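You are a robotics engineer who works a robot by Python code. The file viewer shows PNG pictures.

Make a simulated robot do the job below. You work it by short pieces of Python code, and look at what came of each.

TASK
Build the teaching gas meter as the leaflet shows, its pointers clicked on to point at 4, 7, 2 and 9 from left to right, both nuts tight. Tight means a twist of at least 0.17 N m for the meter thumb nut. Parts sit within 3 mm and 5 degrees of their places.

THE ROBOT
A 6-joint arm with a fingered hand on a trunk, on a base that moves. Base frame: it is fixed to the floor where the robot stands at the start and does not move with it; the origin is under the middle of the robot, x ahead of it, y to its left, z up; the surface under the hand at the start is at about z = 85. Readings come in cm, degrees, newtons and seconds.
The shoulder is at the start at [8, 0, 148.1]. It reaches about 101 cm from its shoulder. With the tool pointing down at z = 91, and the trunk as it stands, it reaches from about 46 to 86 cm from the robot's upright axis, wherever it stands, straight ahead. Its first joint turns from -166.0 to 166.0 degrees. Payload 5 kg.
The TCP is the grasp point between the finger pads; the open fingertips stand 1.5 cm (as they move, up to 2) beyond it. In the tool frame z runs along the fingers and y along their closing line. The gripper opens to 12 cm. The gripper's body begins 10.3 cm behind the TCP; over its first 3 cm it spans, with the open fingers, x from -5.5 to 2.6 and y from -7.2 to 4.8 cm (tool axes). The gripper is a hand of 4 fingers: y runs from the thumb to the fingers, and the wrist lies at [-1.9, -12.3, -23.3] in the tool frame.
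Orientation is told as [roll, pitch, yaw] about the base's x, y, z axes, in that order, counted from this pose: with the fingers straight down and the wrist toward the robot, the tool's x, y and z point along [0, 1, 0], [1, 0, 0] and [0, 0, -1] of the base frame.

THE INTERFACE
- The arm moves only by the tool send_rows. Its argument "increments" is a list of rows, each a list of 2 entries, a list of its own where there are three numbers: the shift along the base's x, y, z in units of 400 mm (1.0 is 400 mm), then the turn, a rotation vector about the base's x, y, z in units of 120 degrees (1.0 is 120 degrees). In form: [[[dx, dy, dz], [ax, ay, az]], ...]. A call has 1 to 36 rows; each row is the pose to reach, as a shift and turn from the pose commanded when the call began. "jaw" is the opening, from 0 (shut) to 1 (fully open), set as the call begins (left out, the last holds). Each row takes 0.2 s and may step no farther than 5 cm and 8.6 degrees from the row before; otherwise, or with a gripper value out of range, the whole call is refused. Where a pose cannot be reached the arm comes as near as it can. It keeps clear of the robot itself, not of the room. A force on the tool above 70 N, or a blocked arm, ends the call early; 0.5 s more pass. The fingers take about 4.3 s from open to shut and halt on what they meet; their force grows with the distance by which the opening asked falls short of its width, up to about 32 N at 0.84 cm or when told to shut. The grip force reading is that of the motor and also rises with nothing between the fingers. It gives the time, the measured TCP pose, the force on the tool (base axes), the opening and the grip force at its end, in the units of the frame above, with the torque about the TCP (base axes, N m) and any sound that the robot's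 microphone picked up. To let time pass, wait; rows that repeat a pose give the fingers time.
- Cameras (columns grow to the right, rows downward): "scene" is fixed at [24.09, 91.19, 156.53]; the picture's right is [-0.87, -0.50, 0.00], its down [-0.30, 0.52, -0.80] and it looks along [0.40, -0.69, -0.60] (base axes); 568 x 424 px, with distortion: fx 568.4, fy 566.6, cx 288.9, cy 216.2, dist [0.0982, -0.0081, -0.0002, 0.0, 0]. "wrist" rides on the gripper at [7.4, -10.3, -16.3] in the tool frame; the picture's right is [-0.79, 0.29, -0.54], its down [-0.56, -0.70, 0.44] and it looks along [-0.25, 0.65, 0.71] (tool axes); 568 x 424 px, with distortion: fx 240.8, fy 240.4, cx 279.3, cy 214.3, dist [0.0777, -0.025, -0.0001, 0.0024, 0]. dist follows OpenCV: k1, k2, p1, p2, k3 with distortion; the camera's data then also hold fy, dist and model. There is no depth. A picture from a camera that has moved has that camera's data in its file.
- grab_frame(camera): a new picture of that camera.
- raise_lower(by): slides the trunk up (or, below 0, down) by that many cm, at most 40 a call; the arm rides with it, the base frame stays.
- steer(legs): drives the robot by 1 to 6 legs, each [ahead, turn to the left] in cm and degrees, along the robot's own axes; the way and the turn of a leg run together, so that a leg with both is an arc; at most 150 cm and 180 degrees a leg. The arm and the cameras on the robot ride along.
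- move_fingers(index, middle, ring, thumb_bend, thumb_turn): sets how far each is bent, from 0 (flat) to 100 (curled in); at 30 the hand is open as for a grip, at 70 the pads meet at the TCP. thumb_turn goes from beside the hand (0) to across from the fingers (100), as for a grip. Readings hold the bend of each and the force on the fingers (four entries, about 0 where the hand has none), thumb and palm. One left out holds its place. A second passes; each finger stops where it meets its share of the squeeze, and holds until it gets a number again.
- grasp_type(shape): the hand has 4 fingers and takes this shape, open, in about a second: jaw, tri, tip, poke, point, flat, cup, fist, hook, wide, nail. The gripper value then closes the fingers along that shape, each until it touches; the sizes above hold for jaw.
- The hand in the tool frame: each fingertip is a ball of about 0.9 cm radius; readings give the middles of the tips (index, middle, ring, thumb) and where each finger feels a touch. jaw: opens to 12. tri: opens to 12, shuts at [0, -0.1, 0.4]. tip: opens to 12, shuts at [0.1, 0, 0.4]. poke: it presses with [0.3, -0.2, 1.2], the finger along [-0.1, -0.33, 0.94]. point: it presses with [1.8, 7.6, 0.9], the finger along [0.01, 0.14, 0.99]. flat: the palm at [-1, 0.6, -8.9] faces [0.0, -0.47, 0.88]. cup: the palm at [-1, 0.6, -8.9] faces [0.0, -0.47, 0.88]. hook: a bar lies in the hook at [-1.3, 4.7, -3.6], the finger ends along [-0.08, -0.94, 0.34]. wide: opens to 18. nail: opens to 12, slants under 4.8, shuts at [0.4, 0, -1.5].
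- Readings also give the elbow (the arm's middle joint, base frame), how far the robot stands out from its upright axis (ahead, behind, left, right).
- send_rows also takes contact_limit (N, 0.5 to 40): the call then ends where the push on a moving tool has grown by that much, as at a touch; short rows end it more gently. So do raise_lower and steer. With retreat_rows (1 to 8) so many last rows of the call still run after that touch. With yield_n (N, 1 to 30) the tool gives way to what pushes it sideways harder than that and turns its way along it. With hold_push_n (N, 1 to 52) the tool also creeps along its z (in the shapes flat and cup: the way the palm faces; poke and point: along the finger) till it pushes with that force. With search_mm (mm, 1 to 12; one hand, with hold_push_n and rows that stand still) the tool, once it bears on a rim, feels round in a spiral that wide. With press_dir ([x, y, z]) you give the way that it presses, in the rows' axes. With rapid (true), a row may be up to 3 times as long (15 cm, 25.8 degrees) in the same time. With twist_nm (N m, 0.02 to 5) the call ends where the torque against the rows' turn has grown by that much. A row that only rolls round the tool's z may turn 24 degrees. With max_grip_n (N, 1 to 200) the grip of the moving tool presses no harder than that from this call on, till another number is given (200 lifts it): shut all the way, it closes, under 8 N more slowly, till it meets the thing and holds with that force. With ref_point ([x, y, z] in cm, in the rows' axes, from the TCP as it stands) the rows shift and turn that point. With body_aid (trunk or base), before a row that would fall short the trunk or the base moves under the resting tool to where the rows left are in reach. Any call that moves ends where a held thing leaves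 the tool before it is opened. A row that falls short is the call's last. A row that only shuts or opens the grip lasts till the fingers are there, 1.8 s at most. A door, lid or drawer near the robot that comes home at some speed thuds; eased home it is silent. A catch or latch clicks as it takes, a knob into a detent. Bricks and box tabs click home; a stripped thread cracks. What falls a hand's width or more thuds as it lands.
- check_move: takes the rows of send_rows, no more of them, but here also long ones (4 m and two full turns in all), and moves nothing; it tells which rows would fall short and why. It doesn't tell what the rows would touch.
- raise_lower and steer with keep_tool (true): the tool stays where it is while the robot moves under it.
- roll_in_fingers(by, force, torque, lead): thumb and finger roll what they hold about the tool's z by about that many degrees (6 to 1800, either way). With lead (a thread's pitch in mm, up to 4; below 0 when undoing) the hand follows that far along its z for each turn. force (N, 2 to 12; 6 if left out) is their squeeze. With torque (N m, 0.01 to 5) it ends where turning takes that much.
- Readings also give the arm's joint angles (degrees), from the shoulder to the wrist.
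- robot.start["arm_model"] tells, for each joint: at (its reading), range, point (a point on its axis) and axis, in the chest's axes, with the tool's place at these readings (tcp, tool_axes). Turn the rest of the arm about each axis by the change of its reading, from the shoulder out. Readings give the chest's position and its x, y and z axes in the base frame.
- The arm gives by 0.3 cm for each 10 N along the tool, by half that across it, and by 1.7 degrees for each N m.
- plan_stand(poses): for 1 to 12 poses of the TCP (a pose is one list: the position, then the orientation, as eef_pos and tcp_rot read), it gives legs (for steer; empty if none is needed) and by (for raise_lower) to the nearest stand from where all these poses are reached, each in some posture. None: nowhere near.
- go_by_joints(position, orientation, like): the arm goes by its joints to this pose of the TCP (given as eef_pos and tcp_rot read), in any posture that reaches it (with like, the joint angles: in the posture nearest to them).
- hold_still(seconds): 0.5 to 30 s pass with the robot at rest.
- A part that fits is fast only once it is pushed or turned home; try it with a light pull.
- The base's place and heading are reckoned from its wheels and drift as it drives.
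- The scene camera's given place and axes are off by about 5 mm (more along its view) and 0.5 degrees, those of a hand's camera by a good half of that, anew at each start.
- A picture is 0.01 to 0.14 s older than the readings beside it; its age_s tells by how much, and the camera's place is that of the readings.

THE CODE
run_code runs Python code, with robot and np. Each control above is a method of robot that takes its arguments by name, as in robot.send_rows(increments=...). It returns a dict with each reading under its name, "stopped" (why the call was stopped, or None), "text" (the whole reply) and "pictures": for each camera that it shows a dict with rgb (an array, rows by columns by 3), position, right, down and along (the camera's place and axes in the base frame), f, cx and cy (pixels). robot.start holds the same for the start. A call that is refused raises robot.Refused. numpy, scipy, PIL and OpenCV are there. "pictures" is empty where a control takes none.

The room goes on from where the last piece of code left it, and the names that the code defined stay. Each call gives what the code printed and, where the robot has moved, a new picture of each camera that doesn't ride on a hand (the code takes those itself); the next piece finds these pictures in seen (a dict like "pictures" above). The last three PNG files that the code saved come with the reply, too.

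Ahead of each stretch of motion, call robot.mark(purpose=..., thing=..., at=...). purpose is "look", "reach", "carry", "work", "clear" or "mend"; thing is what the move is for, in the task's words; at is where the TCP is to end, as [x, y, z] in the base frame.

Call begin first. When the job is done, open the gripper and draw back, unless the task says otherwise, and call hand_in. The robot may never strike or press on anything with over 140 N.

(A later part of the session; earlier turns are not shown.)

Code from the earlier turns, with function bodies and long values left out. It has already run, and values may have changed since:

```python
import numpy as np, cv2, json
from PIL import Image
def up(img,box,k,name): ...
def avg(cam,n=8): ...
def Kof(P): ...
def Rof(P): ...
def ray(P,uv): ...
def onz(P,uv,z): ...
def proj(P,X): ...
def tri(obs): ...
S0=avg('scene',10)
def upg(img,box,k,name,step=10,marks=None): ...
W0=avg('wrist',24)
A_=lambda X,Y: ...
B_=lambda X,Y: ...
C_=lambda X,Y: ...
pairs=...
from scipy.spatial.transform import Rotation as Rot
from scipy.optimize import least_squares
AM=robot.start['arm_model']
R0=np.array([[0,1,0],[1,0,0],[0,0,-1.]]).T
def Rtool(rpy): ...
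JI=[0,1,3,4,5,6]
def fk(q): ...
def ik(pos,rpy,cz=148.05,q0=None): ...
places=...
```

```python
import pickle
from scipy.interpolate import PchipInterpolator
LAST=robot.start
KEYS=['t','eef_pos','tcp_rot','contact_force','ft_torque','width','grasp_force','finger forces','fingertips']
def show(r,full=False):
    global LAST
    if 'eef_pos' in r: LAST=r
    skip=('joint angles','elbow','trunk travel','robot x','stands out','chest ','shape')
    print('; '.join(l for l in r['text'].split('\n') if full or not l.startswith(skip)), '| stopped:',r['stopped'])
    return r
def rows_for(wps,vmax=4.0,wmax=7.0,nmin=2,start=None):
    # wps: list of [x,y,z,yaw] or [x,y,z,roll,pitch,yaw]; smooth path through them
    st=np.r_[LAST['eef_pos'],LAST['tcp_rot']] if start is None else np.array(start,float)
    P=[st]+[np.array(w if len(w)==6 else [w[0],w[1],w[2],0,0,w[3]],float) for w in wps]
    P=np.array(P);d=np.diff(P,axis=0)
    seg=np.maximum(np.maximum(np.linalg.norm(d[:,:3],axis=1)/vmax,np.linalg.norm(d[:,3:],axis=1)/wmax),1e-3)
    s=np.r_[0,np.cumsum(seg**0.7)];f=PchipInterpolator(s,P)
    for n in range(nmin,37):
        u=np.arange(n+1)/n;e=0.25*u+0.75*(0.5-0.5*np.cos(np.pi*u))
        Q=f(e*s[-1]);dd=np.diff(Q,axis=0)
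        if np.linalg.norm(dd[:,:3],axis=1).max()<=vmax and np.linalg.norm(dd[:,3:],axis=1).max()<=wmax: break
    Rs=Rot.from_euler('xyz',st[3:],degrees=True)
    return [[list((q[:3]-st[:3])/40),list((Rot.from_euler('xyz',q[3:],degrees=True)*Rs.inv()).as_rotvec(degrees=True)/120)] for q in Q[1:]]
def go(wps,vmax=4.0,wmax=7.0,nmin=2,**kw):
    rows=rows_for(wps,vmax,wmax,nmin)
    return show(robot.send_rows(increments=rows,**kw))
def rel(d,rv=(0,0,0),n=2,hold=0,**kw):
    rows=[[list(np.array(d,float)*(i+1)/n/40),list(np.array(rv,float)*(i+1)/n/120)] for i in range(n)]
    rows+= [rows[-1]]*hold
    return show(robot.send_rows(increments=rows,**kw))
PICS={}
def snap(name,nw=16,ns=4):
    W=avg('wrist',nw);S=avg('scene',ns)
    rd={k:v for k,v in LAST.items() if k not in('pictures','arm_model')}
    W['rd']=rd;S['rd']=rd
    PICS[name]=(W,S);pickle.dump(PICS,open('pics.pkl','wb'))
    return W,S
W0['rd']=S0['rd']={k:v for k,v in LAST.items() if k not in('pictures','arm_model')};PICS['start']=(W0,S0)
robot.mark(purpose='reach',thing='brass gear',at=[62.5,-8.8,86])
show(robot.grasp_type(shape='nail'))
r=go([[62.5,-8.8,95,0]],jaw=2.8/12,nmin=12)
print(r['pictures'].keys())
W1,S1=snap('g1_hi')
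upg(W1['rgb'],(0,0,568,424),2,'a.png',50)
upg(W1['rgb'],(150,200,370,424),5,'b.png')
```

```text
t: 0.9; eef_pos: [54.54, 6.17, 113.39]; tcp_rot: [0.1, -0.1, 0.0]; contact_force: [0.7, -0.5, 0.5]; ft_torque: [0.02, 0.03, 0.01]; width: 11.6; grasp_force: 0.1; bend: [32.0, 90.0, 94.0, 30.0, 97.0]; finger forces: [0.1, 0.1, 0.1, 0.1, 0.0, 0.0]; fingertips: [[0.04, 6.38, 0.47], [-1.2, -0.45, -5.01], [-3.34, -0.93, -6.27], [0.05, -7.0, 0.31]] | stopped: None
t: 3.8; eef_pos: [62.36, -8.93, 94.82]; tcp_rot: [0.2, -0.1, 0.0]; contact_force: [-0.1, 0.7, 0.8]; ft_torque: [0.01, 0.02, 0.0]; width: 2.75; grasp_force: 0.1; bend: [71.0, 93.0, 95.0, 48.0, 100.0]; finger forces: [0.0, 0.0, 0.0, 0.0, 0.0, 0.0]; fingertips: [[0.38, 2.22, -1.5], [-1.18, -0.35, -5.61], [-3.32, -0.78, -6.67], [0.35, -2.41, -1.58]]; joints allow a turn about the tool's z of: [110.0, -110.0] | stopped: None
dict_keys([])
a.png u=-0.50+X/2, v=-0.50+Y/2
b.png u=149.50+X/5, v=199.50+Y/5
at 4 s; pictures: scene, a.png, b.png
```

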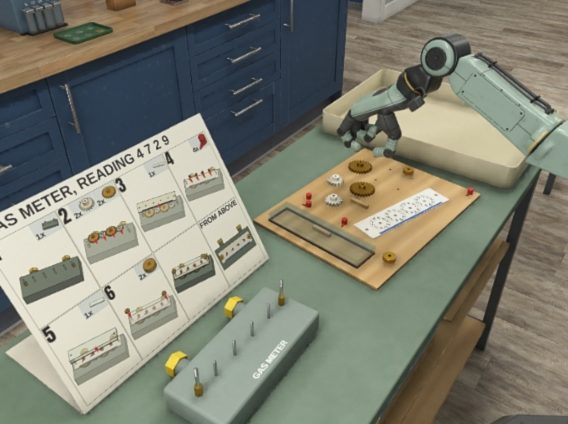

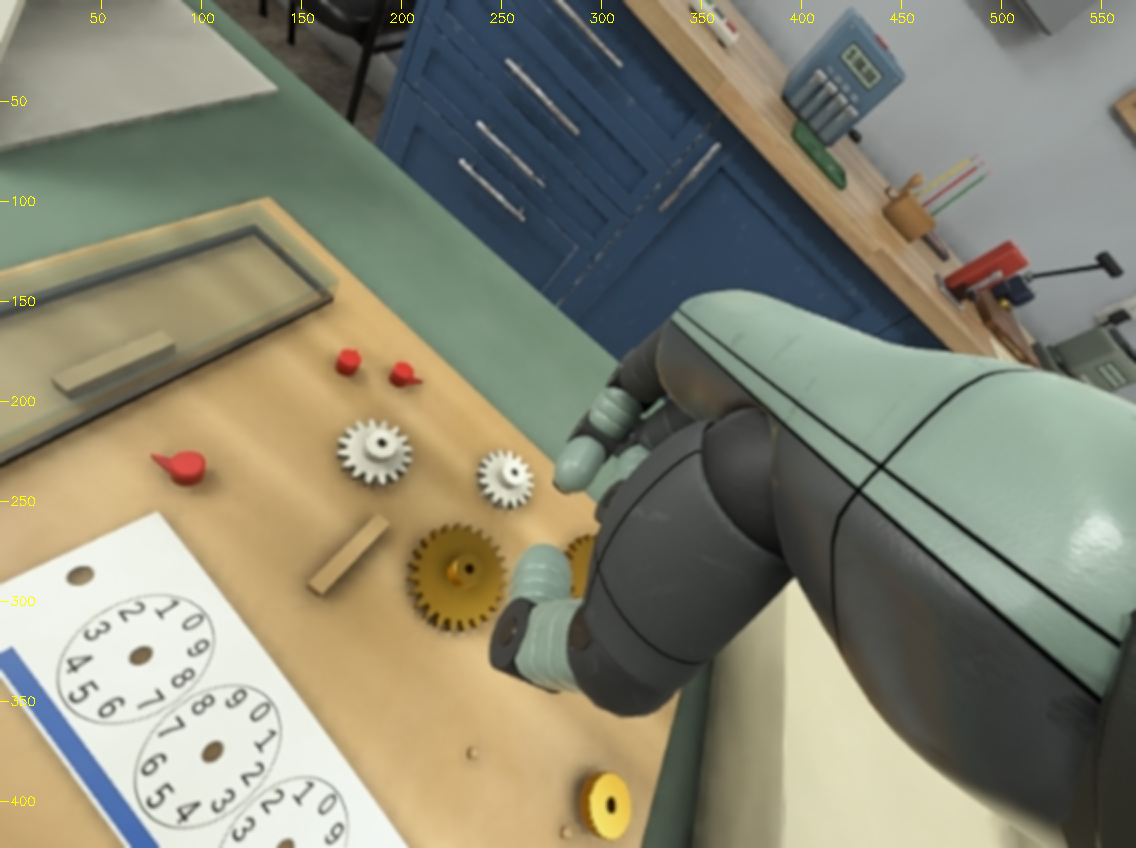

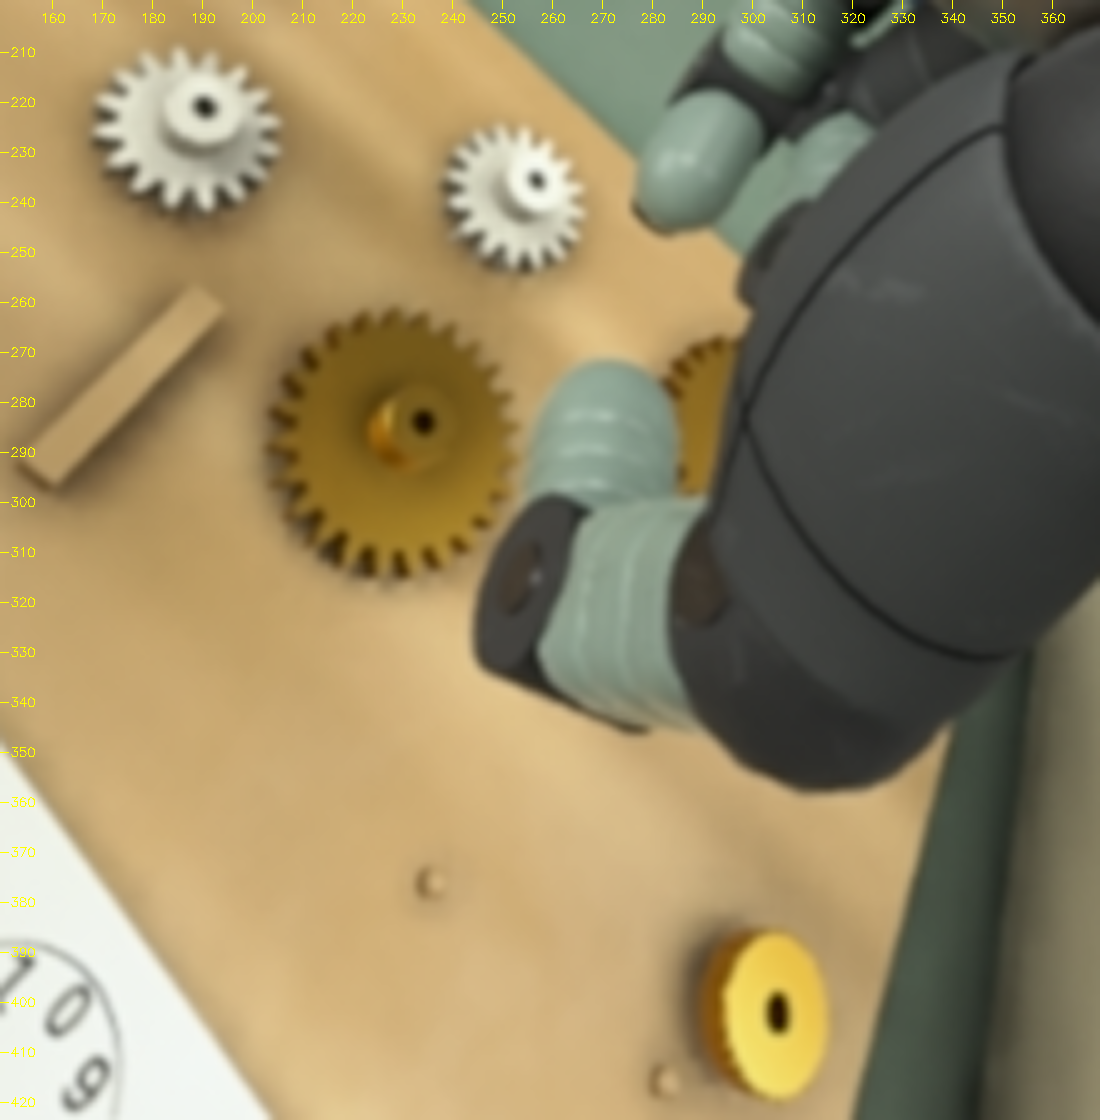

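```python
def blob(P,uv,r=3.0,dark=True,ch=None):
    g=P['rgb'].astype(float); g=g.mean(2) if ch is None else g[...,ch]
    if not dark: g=-g
    u=np.array(uv,float)
    for it in range(8):
        x0,y0=int(round(u[0])),int(round(u[1]));R=int(r+3)
        ys,xs=np.mgrid[max(0,y0-R):min(424,y0+R+1),max(0,x0-R):min(568,x0+R+1)];p=g[ys,xs];d=np.hypot(xs-u[0],ys-u[1])
        bg=np.median(p[(d>r-0.5)&(d<r+1)]);mn=p[d<r].min()
        w=np.clip(bg-0.25*(bg-mn)-p,0,None)*np.clip(r+0.5-d,0,1)
        u=np.array([(w*xs).sum(),(w*ys).sum()])/w.sum()
    return u
OBS=[]  # (view name, cam idx 0 wrist/1 scene, point, uv, sigma)
def add(view,cam,pt,uv,r=None,sig=0.25):
    global OBS
    P=PICS[view][cam];u=blob(P,uv,r) if r else np.array(uv,float)
    if r and np.linalg.norm(u-uv)>1.2: print('moved',view,cam,pt,np.round(u-uv,2))
    OBS=[o for o in OBS if not(o[1]==cam and o[2]==pt and (o[0]==view or cam==1))]+[(view,cam,pt,u,sig)]
for k,(a,b) in pairs.items():
    isb=k.startswith(('hole','nut','white'))
    add('start',1,k,a,2.0 if isb else None,0.2 if isb else 0.6);add('start',0,k,b,(2.2 if k=='white1' else 3.5) if isb else None,0.2 if isb else 0.6)
add('start',1,'hole2',B_(402,482),2);add('start',1,'hole3',B_(521,423),2)
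add('start',1,'white2',A_(770,279),1.6);add('start',1,'brass1',A_(1014,354),None,.35);add('start',1,'brass2',A_(995,152),None,.5)
add('start',1,'studR',(149.5+789/6,259.5+124/6),None,.6);add('start',0,'studR',(-0.5+18/9,119.5+396/9),None,.6)
D_=lambda X,Y:(149.5+X/5,199.5+Y/5);E_=lambda X,Y:(-.5+X/2,-.5+Y/2)
for k,uv,r in [('white1',D_(204,107),3.5),('white2',D_(537,180),3),('brass1',D_(423,422),3.5),('nut2',D_(778,1012),5.5),('holeL',E_(80,575),9),('hole1',E_(141,655),8),('hole2',E_(213,751),8),
   ('ptrA',E_(190,464),None),('ptrB',E_(349,358),None),('ptrC',E_(403,371),None),('cornerFL',E_(269,196),None),('plc1',E_(157,511),None)]:
    add('g1_hi',0,k,uv,r,0.2 if r else 0.8)
def corr(P,c):
    Q=dict(P);R=Rof(P);U,_,Vt=np.linalg.svd(R);R=U@Vt
    Q['position']=np.array(P['position'])+c[:3]@R
    R2=Rot.from_rotvec(np.radians(c[3:])).as_matrix()@R
    Q['right'],Q['down'],Q['along']=R2;return Q
SAMEZ=[('holeL','hole1'),('hole1','hole2'),('hole2','hole3'),('hole3','hole4'),('hole4','holeR'),('plc1','holeL'),('plc2','holeL'),('plc3','holeR'),('nut1','nut2'),('white1','white2'),('brass1','brass2'),('ptrA','ptrB'),('ptrB','ptrC'),('cornerFL','cornerNL')]
PRI=[]  # (point, axis, value, sigma)
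CAL={'w':np.zeros(6),'s':np.zeros(6),'v':{}};PT={}
def fproj(P,X):
    c=(np.array(X,float).reshape(-1,3)-P['position'])@Rof(P).T;x=c[:,0]/c[:,2];y=c[:,1]/c[:,2];r2=x*x+y*y;k1,k2,p1,p2,k3=P['dist']
    m=1+k1*r2+k2*r2*r2
    return np.c_[P['f']*(x*m+2*p1*x*y+p2*(r2+2*x*x))+P['cx'],P['fy']*(y*m+p1*(r2+2*y*y)+2*p2*x*y)+P['cy']]
def ba(verbose=True):
    names=sorted({o[2] for o in OBS});views=sorted({o[0] for o in OBS if o[1]==0})
    X0=[]
    for n in names:
        ob=[(PICS[o[0]][o[1]],o[3]) for o in OBS if o[2]==n]
        X0.append(PT[n] if n in PT else (tri(ob)[0] if len(ob)>1 else onz(ob[0][0],ob[0][1],87)))
    x0=np.r_[CAL['w'],CAL['s'],np.concatenate([CAL['v'].get(v,np.zeros(6)) for v in views]),np.ravel(X0)]
    nv=len(views);ix={n:i for i,n in enumerate(names)}
    grp={}
    for j,o in enumerate(OBS): grp.setdefault((o[0],0) if o[1]==0 else ('start',1),[]).append(j)
    def f(x,ret=False):
        X=x[12+6*nv:].reshape(-1,3);res=np.zeros((len(OBS),2))
        for (v,c),js in grp.items():
            P=corr(PICS[v][1],x[6:12]) if c else corr(PICS[v][0],x[:6]+x[12+6*views.index(v):][:6])
            res[js]=fproj(P,X[[ix[OBS[j][2]] for j in js]])-np.array([OBS[j][3] for j in js])
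        if ret: return res
        e=(res/np.array([o[4] for o in OBS])[:,None]).ravel();e=np.sign(e)*np.sqrt(8*(np.sqrt(1+e*e/4)-1))
        return np.r_[e,x[:6]/[.25,.25,.35,.35,.35,.35],x[6:12]/[.5,.5,.8,.5,.5,.5],(x[12:12+6*nv].reshape(-1,6)/[.04,.04,.04,.08,.08,.08]).ravel(),
          [(X[ix[a],2]-X[ix[b],2])/.01 for a,b in SAMEZ if a in ix and b in ix],[(X[ix[a],k]-v)/s for a,k,v,s in PRI if a in ix],(X[:,2]-88)/100]
    r=least_squares(f,x0);x=r.x
    CAL['w']=x[:6];CAL['s']=x[6:12]
    for i,v in enumerate(views): CAL['v'][v]=x[12+6*i:18+6*i]
    sd=np.sqrt(np.diag(np.linalg.pinv(r.jac.T@r.jac)))
    for n in names: PT[n]=x[12+6*nv:].reshape(-1,3)[ix[n]]
    res=f(x,True)
    print('w',CAL['w'].round(2),'sd',sd[:6].round(2),'s',CAL['s'].round(2),'cost',round(r.cost,1),'n',len(OBS))
    if verbose:
        for v in views[-4:]: print(v,CAL['v'][v].round(2))
        for n in names:
            if verbose is True or n in verbose: print(n,PT[n].round(2),sd[12+6*nv:].reshape(-1,3)[ix[n]].round(2),[round(float(np.hypot(*res[j])),1) for j,o in enumerate(OBS) if o[2]==n])
def cw(v): return corr(PICS[v][0],CAL['w']+CAL['v'].get(v,0))
def cs(v): return corr(PICS[v][1],CAL['s'])
ba()
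def t2b(p,rd=None):
    rd=rd or LAST; return np.array(rd['eef_pos'])+np.array(p,float)@Rtool(rd['tcp_rot']).T
def b2t(p,rd=None):
    rd=rd or LAST; return (np.array(p,float)-np.array(rd['eef_pos']))@Rtool(rd['tcp_rot'])
for v in PICS: print(b2t(PICS[v][0]['position'],PICS[v][0]['rd']).round(2),(Rof(PICS[v][0])@Rtool(PICS[v][0]['rd']['tcp_rot'])).round(4).tolist())
ft=t2b(LAST['fingertips'])
upg(W1['rgb'],(240,200,330,330),8,'a.png',marks=proj(cw('g1_hi'),ft))
upg(S1['rgb'],(325,90,425,180),10,'b.png',marks=proj(cs('g1_hi'),ft))
```

```text
w [ 0.    0.01  0.12 -0.16 -0.11  0.09] sd [0.23 0.24 0.32 0.17 0.2  0.23] s [ 0.08 -0.06 -0.56 -0.16 -0.05  0.43] cost 5.8 n 51
g1_hi [ 0.    0.01 -0.01  0.03 -0.01  0.02]
start [-0.   -0.01  0.01 -0.03  0.   -0.02]
brass1 [62.3  -8.3  87.43] [0.3  0.28 0.33] [0.0, 0.0]
brass2 [ 66.69 -16.86  87.43] [0.35 0.41 0.33] [0.0]
cornerFL [77.42 13.21 85.71] [0.33 0.29 0.33] [0.6, 0.3, 0.5]
cornerNL [47.12 19.16 85.7 ] [0.3  0.27 0.33] [0.3, 0.2]
cov1 [74.39 11.97 85.99] [0.35 0.31 0.38] [0.2, 0.2]
hole1 [53.97  1.28 86.13] [0.29 0.27 0.3 ] [0.1, 0.1, 0.0]
hole2 [52.27 -2.78 86.13] [0.29 0.27 0.3 ] [0.1, 0.0]
hole3 [50.56 -6.87 86.13] [0.3 0.3 0.3] [0.0]
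hole4 [ 48.86 -10.94  86.13] [0.3  0.29 0.3 ] [0.2, 0.1]
holeL [55.42  4.7  86.13] [0.29 0.27 0.3 ] [0.0, 0.1, 0.0]
holeR [ 47.4  -14.34  86.13] [0.3 0.3 0.3] [0.1, 0.0]
nut1 [48.02 11.12 87.1 ] [0.29 0.26 0.31] [0.1, 0.1]
nut2 [ 56.   -19.99  87.1 ] [0.31 0.32 0.31] [0.0, 0.1, 0.0]
plc1 [58.48  4.51 86.13] [0.3  0.27 0.3 ] [0.3, 0.3, 0.4]
plc2 [53.14  6.78 86.13] [0.3  0.28 0.3 ] [0.2, 0.1]
plc3 [ 49.74 -16.44  86.13] [0.31 0.32 0.3 ] [0.1, 0.1]
ptrA [60.42  4.76 86.95] [0.3  0.27 0.32] [0.2, 0.5, 0.2]
ptrB [69.62  3.2  86.95] [0.31 0.28 0.32] [0.3, 0.1, 0.1]
ptrC [71.01  0.54 86.95] [0.32 0.29 0.32] [0.3, 0.1, 0.2]
studR [57.91 34.33 94.69] [0.3  0.27 0.32] [0.0, 0.0]
white1 [65.8  -0.99 87.48] [0.3  0.27 0.31] [0.1, 0.0, 0.0]
white2 [68.95 -8.3  87.48] [0.31 0.28 0.31] [0.2, 0.1]
[  7.48 -10.4  -16.34] [[-0.7878, 0.2892, -0.544], [-0.5611, -0.7014, 0.4397], [-0.2542, 0.6516, 0.7148]]
[  7.47 -10.27 -16.56] [[-0.7881, 0.2897, -0.5431], [-0.5612, -0.7008, 0.4404], [-0.253, 0.652, 0.7149]]
a.png u=239.50+X/8, v=199.50+Y/8
b.png u=324.50+X/10, v=89.50+Y/10
at 4 s; pictures: a.png, b.png
```

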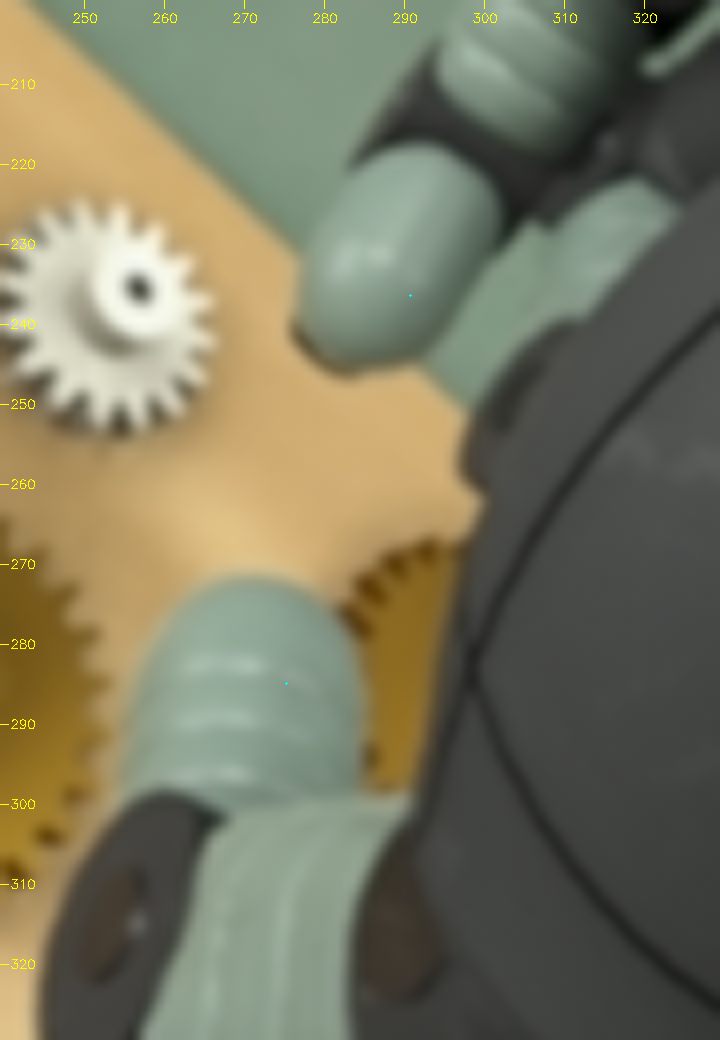

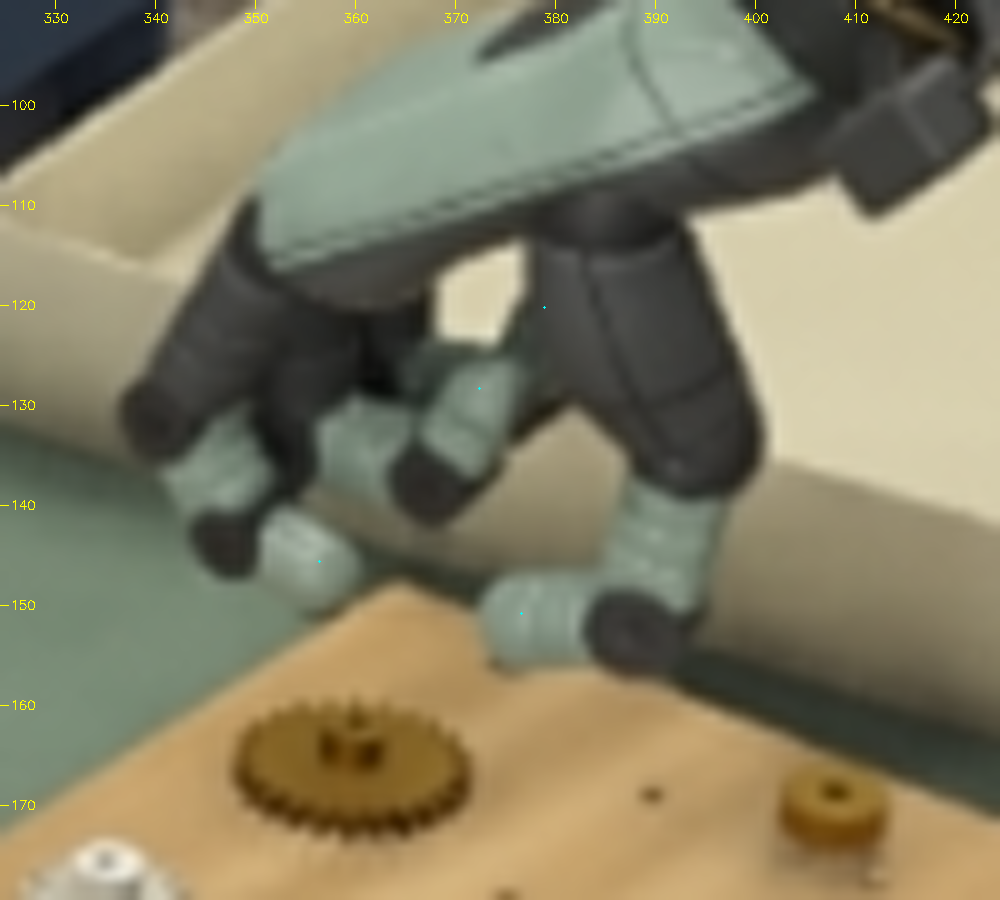

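```python
g=robot.grab_frame(camera='wrist');print(g['text'],g['taken'],g['pictures']['wrist']['position'],W1['position'])
CT=np.array([7.4,-10.3,-16.3]);RT=np.array([[-0.788,0.2894,-0.5435],[-0.5611,-0.7011,0.44],[-0.2536,0.6518,0.7148]]);U,_,Vt=np.linalg.svd(RT);RT=U@Vt
def camtool(c=None):
    P=dict(W1);P['position']=CT;P['right'],P['down'],P['along']=RT
    return corr(P,CAL['w'] if c is None else c)
def toolpose(v,ref=True):
    P=corr(PICS[v][0],CAL['v'].get(v,np.zeros(6)) if ref else np.zeros(6));R=Rof(P).T@RT
    return P['position']-R@CT,R
def circ(c,r,n=40,R=np.eye(3)):
    a=np.linspace(0,2*np.pi,n,endpoint=False);return np.array(c)+np.c_[r*np.cos(a),r*np.sin(a),0*a]@R.T
def sph(P,c,r,n=40):
    d=np.array(c)-P['position'];d/=np.linalg.norm(d);a=np.cross(d,[0,0,1]);a/=np.linalg.norm(a);b=np.cross(d,a)
    return fproj(P,circ(c,r,n,np.c_[a,b,d]))
P=camtool(CAL['w']+[.3,0.03,0,0,0,0]);ft=np.array(LAST['fingertips'])
print(fproj(P,ft[[0,3]]))
upg(W1['rgb'],(245,205,315,305),12,'a.png',marks=np.r_[sph(P,ft[0],.88),sph(P,ft[3],1.0)])
upg(W0['rgb'],(205,330,285,400),12,'b.png',marks=sph(P,robot.start['fingertips'][3],1.0))
upg(S0['rgb'],(325,40,445,140),9,'c.png')
```

```text
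taken  [ 52.06  -1.52 111.39] [ 52.06  -1.52 111.39]
[[288.37978253 234.29603209]
 [272.29764783 282.88206271]]
a.png u=244.50+X/12, v=204.50+Y/12
b.png u=204.50+X/12, v=329.50+Y/12
c.png u=324.50+X/9, v=39.50+Y/9
at 4 s; pictures: a.png, b.png, c.png
```

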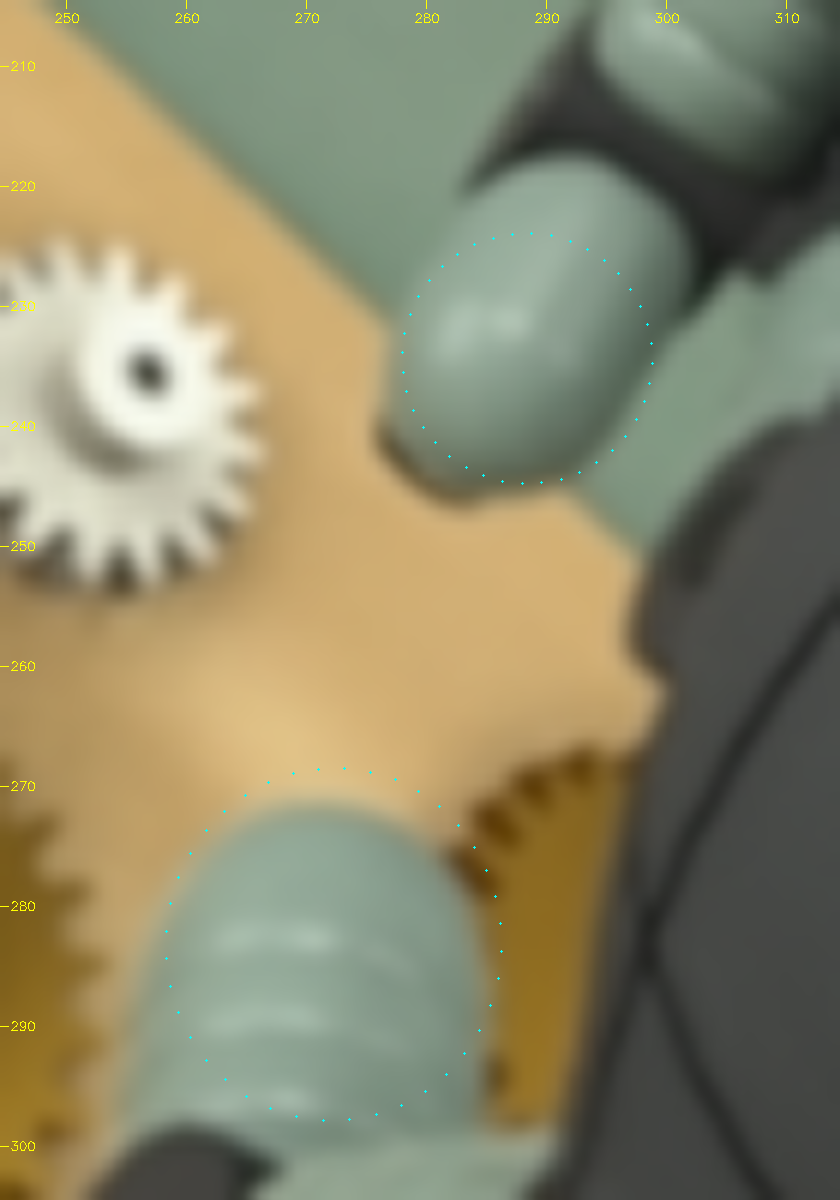

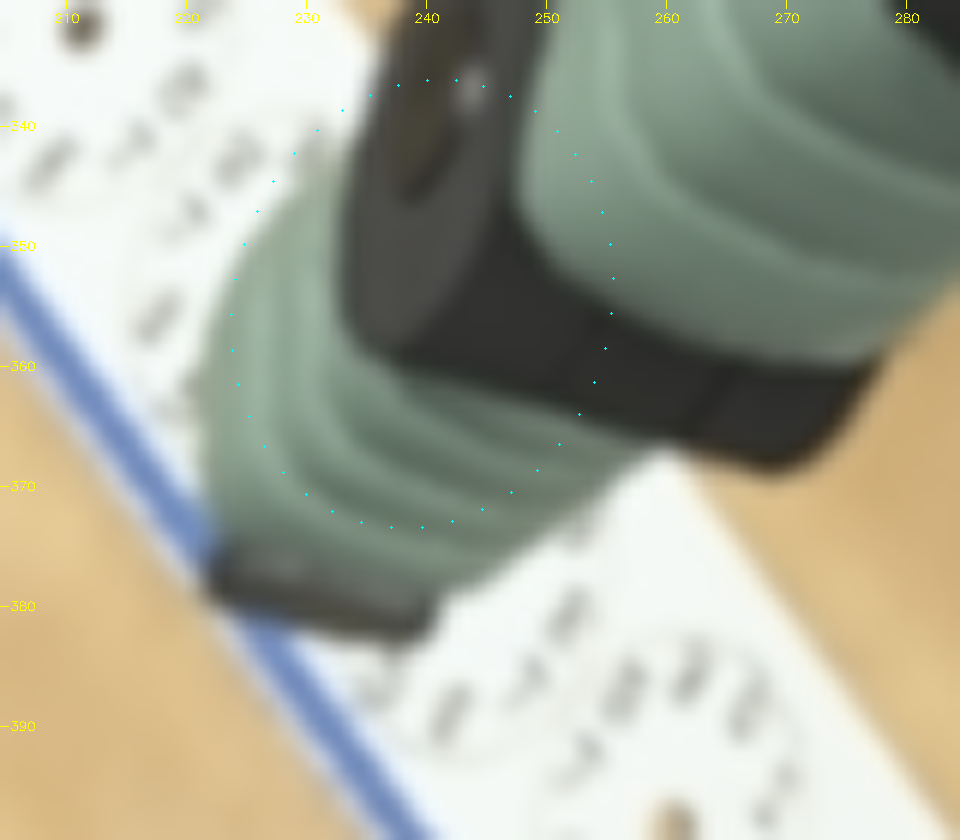

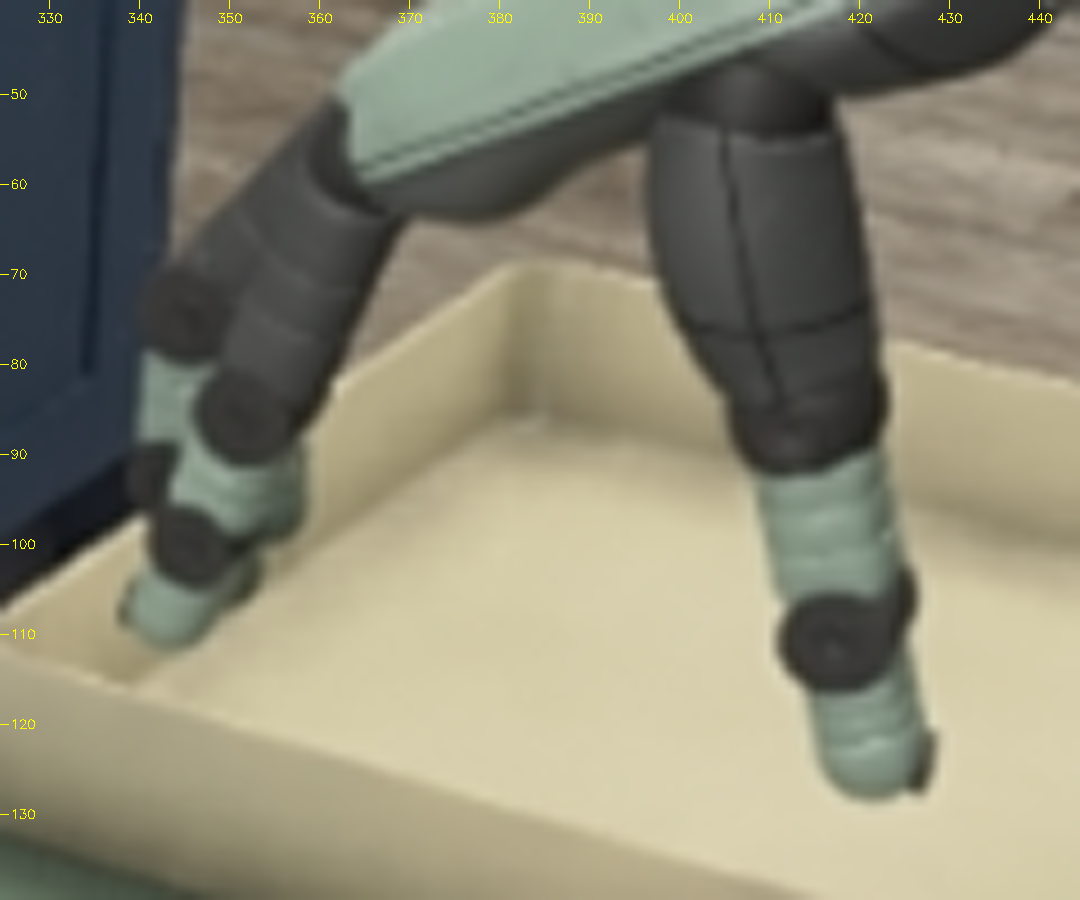

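```python
def ortho(P,c,z,half=(4,4),k=100,yaw=0):
    # picture up = heading yaw, left = +90
    hx,hy=half;n=int(2*hx*k);m=int(2*hy*k)
    a=hx-(np.arange(n)+.5)/k;b=hy-(np.arange(m)+.5)/k
    A,B=np.meshgrid(a,b,indexing='ij');cy,sy=np.cos(np.radians(yaw)),np.sin(np.radians(yaw))
    X=np.stack([c[0]+A*cy-B*sy,c[1]+A*sy+B*cy,A*0+z],-1)
    u=fproj(P,X).reshape(n,m,2).astype(np.float32)
    return cv2.remap(P['rgb'],u[...,0],u[...,1],cv2.INTER_CUBIC)
def grid(im,k,step=1):
    im=im.copy();h,w=im.shape[:2]
    for i in np.arange(-40,41)*step:
        for j in np.arange(-40,41)*step:
            x,y=int(w/2+i*k),int(h/2+j*k)
            if 0<=x<w and 0<=y<h: cv2.drawMarker(im,(x,y),(0,255,255) if (i or j) else (255,0,255),0,7 if (i or j) else 15,1)
    return im
def save(im,n): Image.fromarray(im).save(n)
P=cw('g1_hi');b=PT['brass1'];w_=PT['white1']
mk=np.r_[circ(b,.7,20),circ(b-[0,0,.8],.7,20),circ(b-[0,0,.8],3,60),circ(b-[0,0,1.5],3,60),circ(w_,.7,20),circ(w_-[0,0,.8],.7,20),circ(w_-[0,0,.8],1.8,60),circ(w_-[0,0,1.5],1.8,60)]
upg(P['rgb'],(160,200,270,325),10,'a.png',marks=fproj(P,mk))
p=PT['ptrA']
upg(P['rgb'],(65,165,220,255),8,'b.png',marks=fproj(P,np.r_[circ(p,.55,20),circ(p-[0,0,1],.55,20)]))
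n=PT['nut2']
upg(P['rgb'],(275,375,330,424),14,'c.png',marks=fproj(P,np.r_[circ(n,1.3,30),circ(n-[0,0,.8],1.3,30)]))
```

```text
a.png u=159.50+X/10, v=199.50+Y/10
b.png u=64.50+X/8, v=164.50+Y/8
c.png u=274.50+X/14, v=374.50+Y/14
at 4 s; pictures: a.png, b.png, c.png
```

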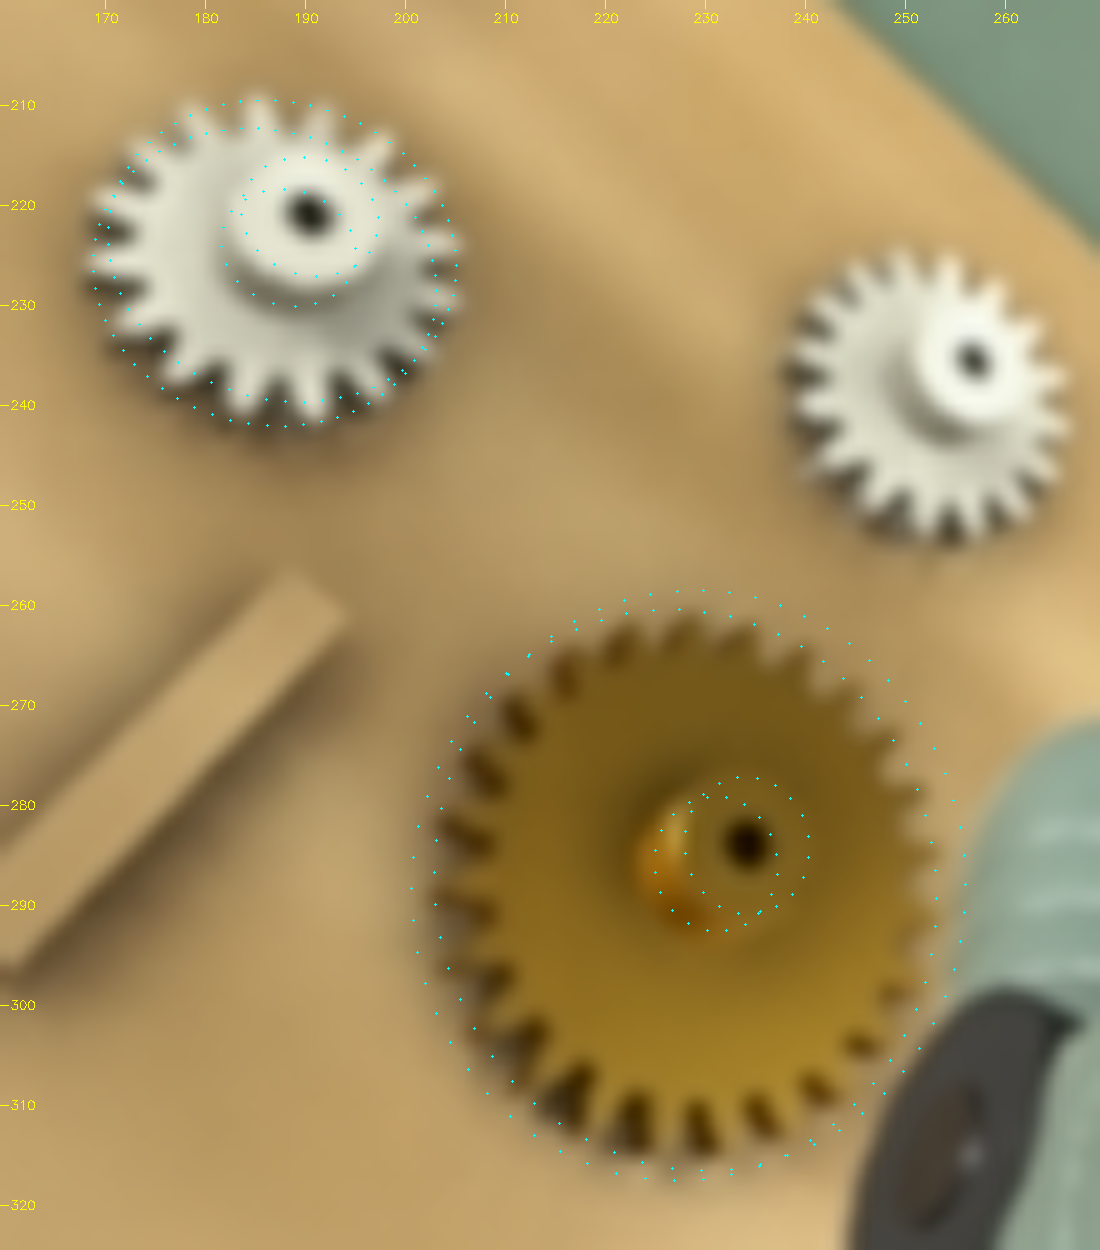

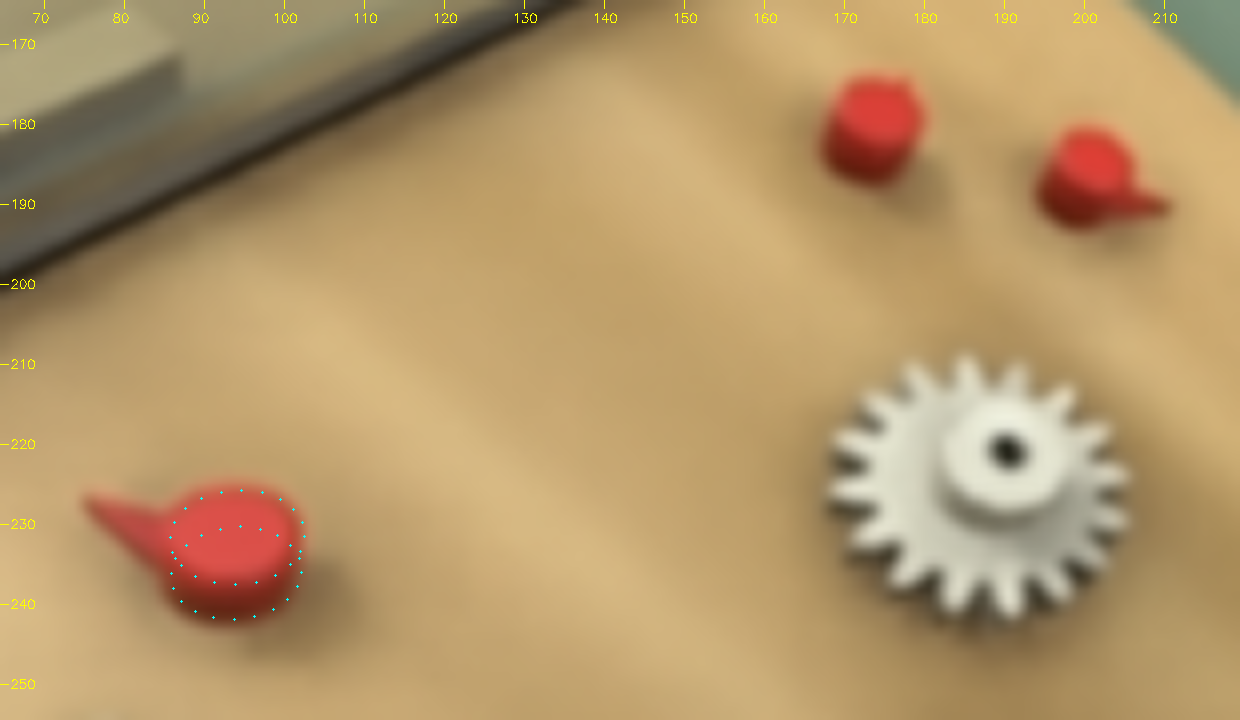

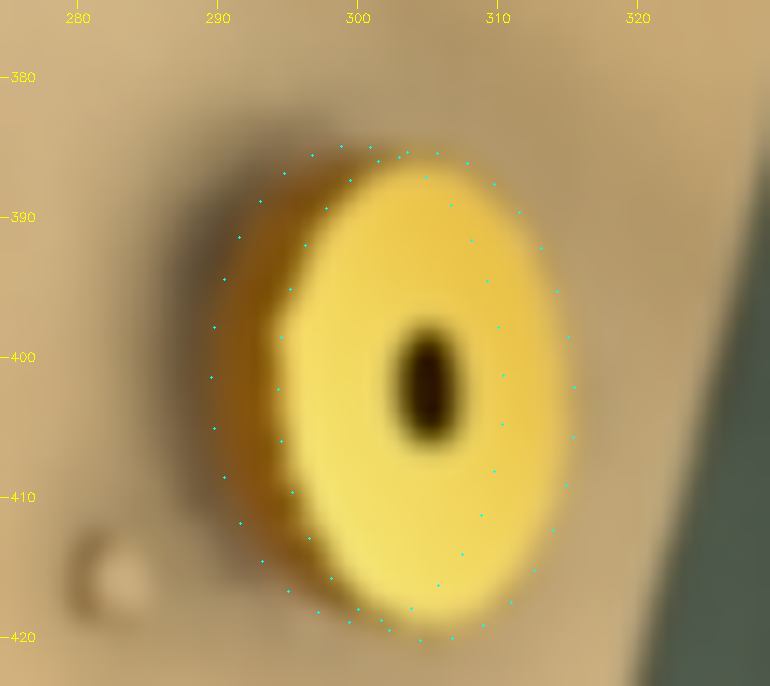

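```python
TOBS=[([0.38,2.27,-1.5],(287.2,235.5),1.0),([0.37,-2.38,-1.55],(270.5,284.5),1.2),([0.03,-6.93,0.2],(237.3,359.5),1.6)]
SOBS=[('g1_hi',[0.38,2.27,-1.5],(355.7,146.2),.8),('g1_hi',[0.37,-2.38,-1.55],(377,151.5),.8),('start',[0.03,-6.93,0.2],(421.3,123.2),.8),('start',[0.8,6.85,0.4],(343.3,106.3),.8)]
XRES=[]
def ba(verbose=True):
    names=sorted({o[2] for o in OBS});views=sorted({o[0] for o in OBS if o[1]==0},key=list(PICS).index)
    X0=[]
    for n in names:
        ob=[((cs if o[1] else cw)(o[0]),o[3]) for o in OBS if o[2]==n]
        X0.append(PT[n] if n in PT else (tri(ob)[0] if len(ob)>1 else onz(ob[0][0],ob[0][1],87)))
    x0=np.r_[CAL['w'],CAL['s'],np.concatenate([CAL['v'].get(v,np.zeros(6)) for v in views]),np.ravel(X0)]
    nv=len(views);ix={n:i for i,n in enumerate(names)}
    grp={}
    for j,o in enumerate(OBS): grp.setdefault((o[0],0) if o[1]==0 else ('start',1),[]).append(j)
    G=[(v,c,js,[ix[OBS[j][2]] for j in js],np.array([OBS[j][3] for j in js])) for (v,c),js in grp.items()]
    SG=np.array([o[4] for o in OBS])[:,None]
    sp=np.array([toolpose(v)[0]+toolpose(v)[1]@np.array(p) for v,p,u,s in SOBS])
    cache={}
    def cc(v,c,x):
        k=(v,c,x.tobytes())
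        if k not in cache: cache[k]=corr(PICS[v][c],x)
        return cache[k]
    def f(x,ret=False):
        X=x[12+6*nv:].reshape(-1,3);res=np.zeros((len(OBS),2))
        for v,c,js,ii,uv in G:
            P=cc(v,1,x[6:12]) if c else cc(v,0,x[:6]+x[12+6*views.index(v):][:6])
            res[js]=fproj(P,X[ii])-uv
        if ret: return res
        e=(res/SG).ravel();e=np.sign(e)*np.sqrt(8*(np.sqrt(1+e*e/4)-1))
        et=((fproj(camtool(x[:6]),[o[0] for o in TOBS])-[o[1] for o in TOBS])/np.array([o[2] for o in TOBS])[:,None]).ravel()
        es=((fproj(cc('start',1,x[6:12]),sp)-[o[2] for o in SOBS])/np.array([o[3] for o in SOBS])[:,None]).ravel()
        D={n:X[i] for n,i in ix.items()}
        return np.r_[e,et,es,x[:6]/[.25,.25,.35,.35,.35,.35],x[6:12]/[.5,.5,.8,.5,.5,.5],(x[12:12+6*nv].reshape(-1,6)/[.07,.07,.07,.1,.1,.1]).ravel(),
          [(X[ix[a],2]-X[ix[b],2])/.01 for a,b in SAMEZ if a in ix and b in ix],[(X[ix[a],k]-v)/s for a,k,v,s in PRI if a in ix],(X[:,2]-88)/100,np.concatenate([[]]+[g(D) for g in XRES])]
    r=least_squares(f,x0,max_nfev=12);x=r.x
    CAL['w']=x[:6];CAL['s']=x[6:12]
    for i,v in enumerate(views): CAL['v'][v]=x[12+6*i:18+6*i]
    sd=np.sqrt(np.diag(np.linalg.pinv(r.jac.T@r.jac)))
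    for n in names: PT[n]=x[12+6*nv:].reshape(-1,3)[ix[n]]
    res=f(x,True)
    print('w',CAL['w'].round(2),'sd',sd[:6].round(2),'s',CAL['s'].round(2),'cost',round(r.cost,1),'n',len(OBS))
    if verbose:
        for v in views[-4:]: print(v,CAL['v'][v].round(2))
        for n in names:
            if verbose is True or n in verbose: print(n,PT[n].round(2),sd[12+6*nv:].reshape(-1,3)[ix[n]].round(2),[round(float(np.hypot(*res[j])),1) for j,o in enumerate(OBS) if o[2]==n])
ba(['brass1','white1','white2','brass2','cornerFL','hole1','studR'])
def tcp_for(xy,yaw,off=(0.38,-0.03)):
    o=Rtool([0,0,yaw])@np.r_[off[0],off[1],0];return np.array(xy[:2])-o[:2]
b=PT['brass1'];t=tcp_for(b,0)
# track the commanded pose
CMD=np.array([62.45,-8.83,94.98,0,0,0])
def go(wps,vmax=4.0,wmax=7.0,nmin=2,**kw):
    global CMD
    rows=rows_for(wps,vmax,wmax,nmin,start=CMD)
    r=show(robot.send_rows(increments=rows,**kw));w=wps[-1]
    CMD=np.array(w if len(w)==6 else [w[0],w[1],w[2],0,0,w[3]],float)
    if r['stopped']: CMD[2]=r['eef_pos'][2]
    print('cmd',CMD.round(2),'meas-cmd',(np.r_[r['eef_pos'],r['tcp_rot']]-CMD).round(2))
    return r
go([[t[0],t[1],b[2]+2,0],[t[0],t[1],b[2]-0.5,0]],vmax=2.5)
W,S=snap('g1_lo')
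upg(W['rgb'],(200,190,340,330),8,'a.png')
upg(S['rgb'],(325,140,425,220),10,'b.png')
upg(W['rgb'],(0,0,568,424),2,'c.png',50)
```

```text
w [ 0.37 -0.11  0.21 -0.1  -0.19  0.19] sd [0.08 0.09 0.14 0.18 0.21 0.22] s [ 0.1  -0.34 -0.31 -0.21 -0.04  0.44] cost 8.6 n 51
start [-0.01 -0.01  0.02 -0.02  0.02 -0.02]
g1_hi [ 0.01  0.03 -0.03  0.03 -0.01  0.03]
brass1 [62.5  -8.62 87.65] [0.11 0.14 0.19] [0.0, 0.0]
brass2 [ 66.9  -17.19  87.65] [0.19 0.32 0.19] [0.0]
cornerFL [77.6  12.87 85.89] [0.19 0.16 0.19] [0.5, 0.3, 0.4]
hole1 [54.18  0.94 86.34] [0.1  0.12 0.15] [0.1, 0.1, 0.0]
studR [58.11 33.98 94.86] [0.16 0.16 0.18] [0.1, 0.0]
white1 [65.99 -1.32 87.7 ] [0.11 0.12 0.15] [0.1, 0.0, 0.0]
white2 [69.16 -8.63 87.7 ] [0.12 0.14 0.15] [0.2, 0.1]
t: 5.2; eef_pos: [62.62, -9.03, 87.09]; tcp_rot: [0.1, 0.0, 0.0]; contact_force: [0.7, 0.4, 0.2]; ft_torque: [0.03, -0.02, -0.02]; width: 2.75; grasp_force: 0.1; bend: [71.0, 93.0, 95.0, 48.0, 100.0]; finger forces: [0.0, 0.0, 0.0, 0.0, 0.1, 0.1]; fingertips: [[0.38, 2.22, -1.5], [-1.18, -0.35, -5.61], [-3.32, -0.78, -6.67], [0.35, -2.41, -1.58]]; joints allow a turn about the tool's z of: [150.0, -110.0] | stopped: None
cmd [62.53 -9.   87.15  0.    0.    0.  ] meas-cmd [ 0.09 -0.03 -0.06  0.1   0.    0.  ]
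a.png u=199.50+X/8, v=189.50+Y/8
b.png u=324.50+X/10, v=139.50+Y/10
c.png u=-0.50+X/2, v=-0.50+Y/2
at 5 s; pictures: scene, a.png, b.png, c.png
```

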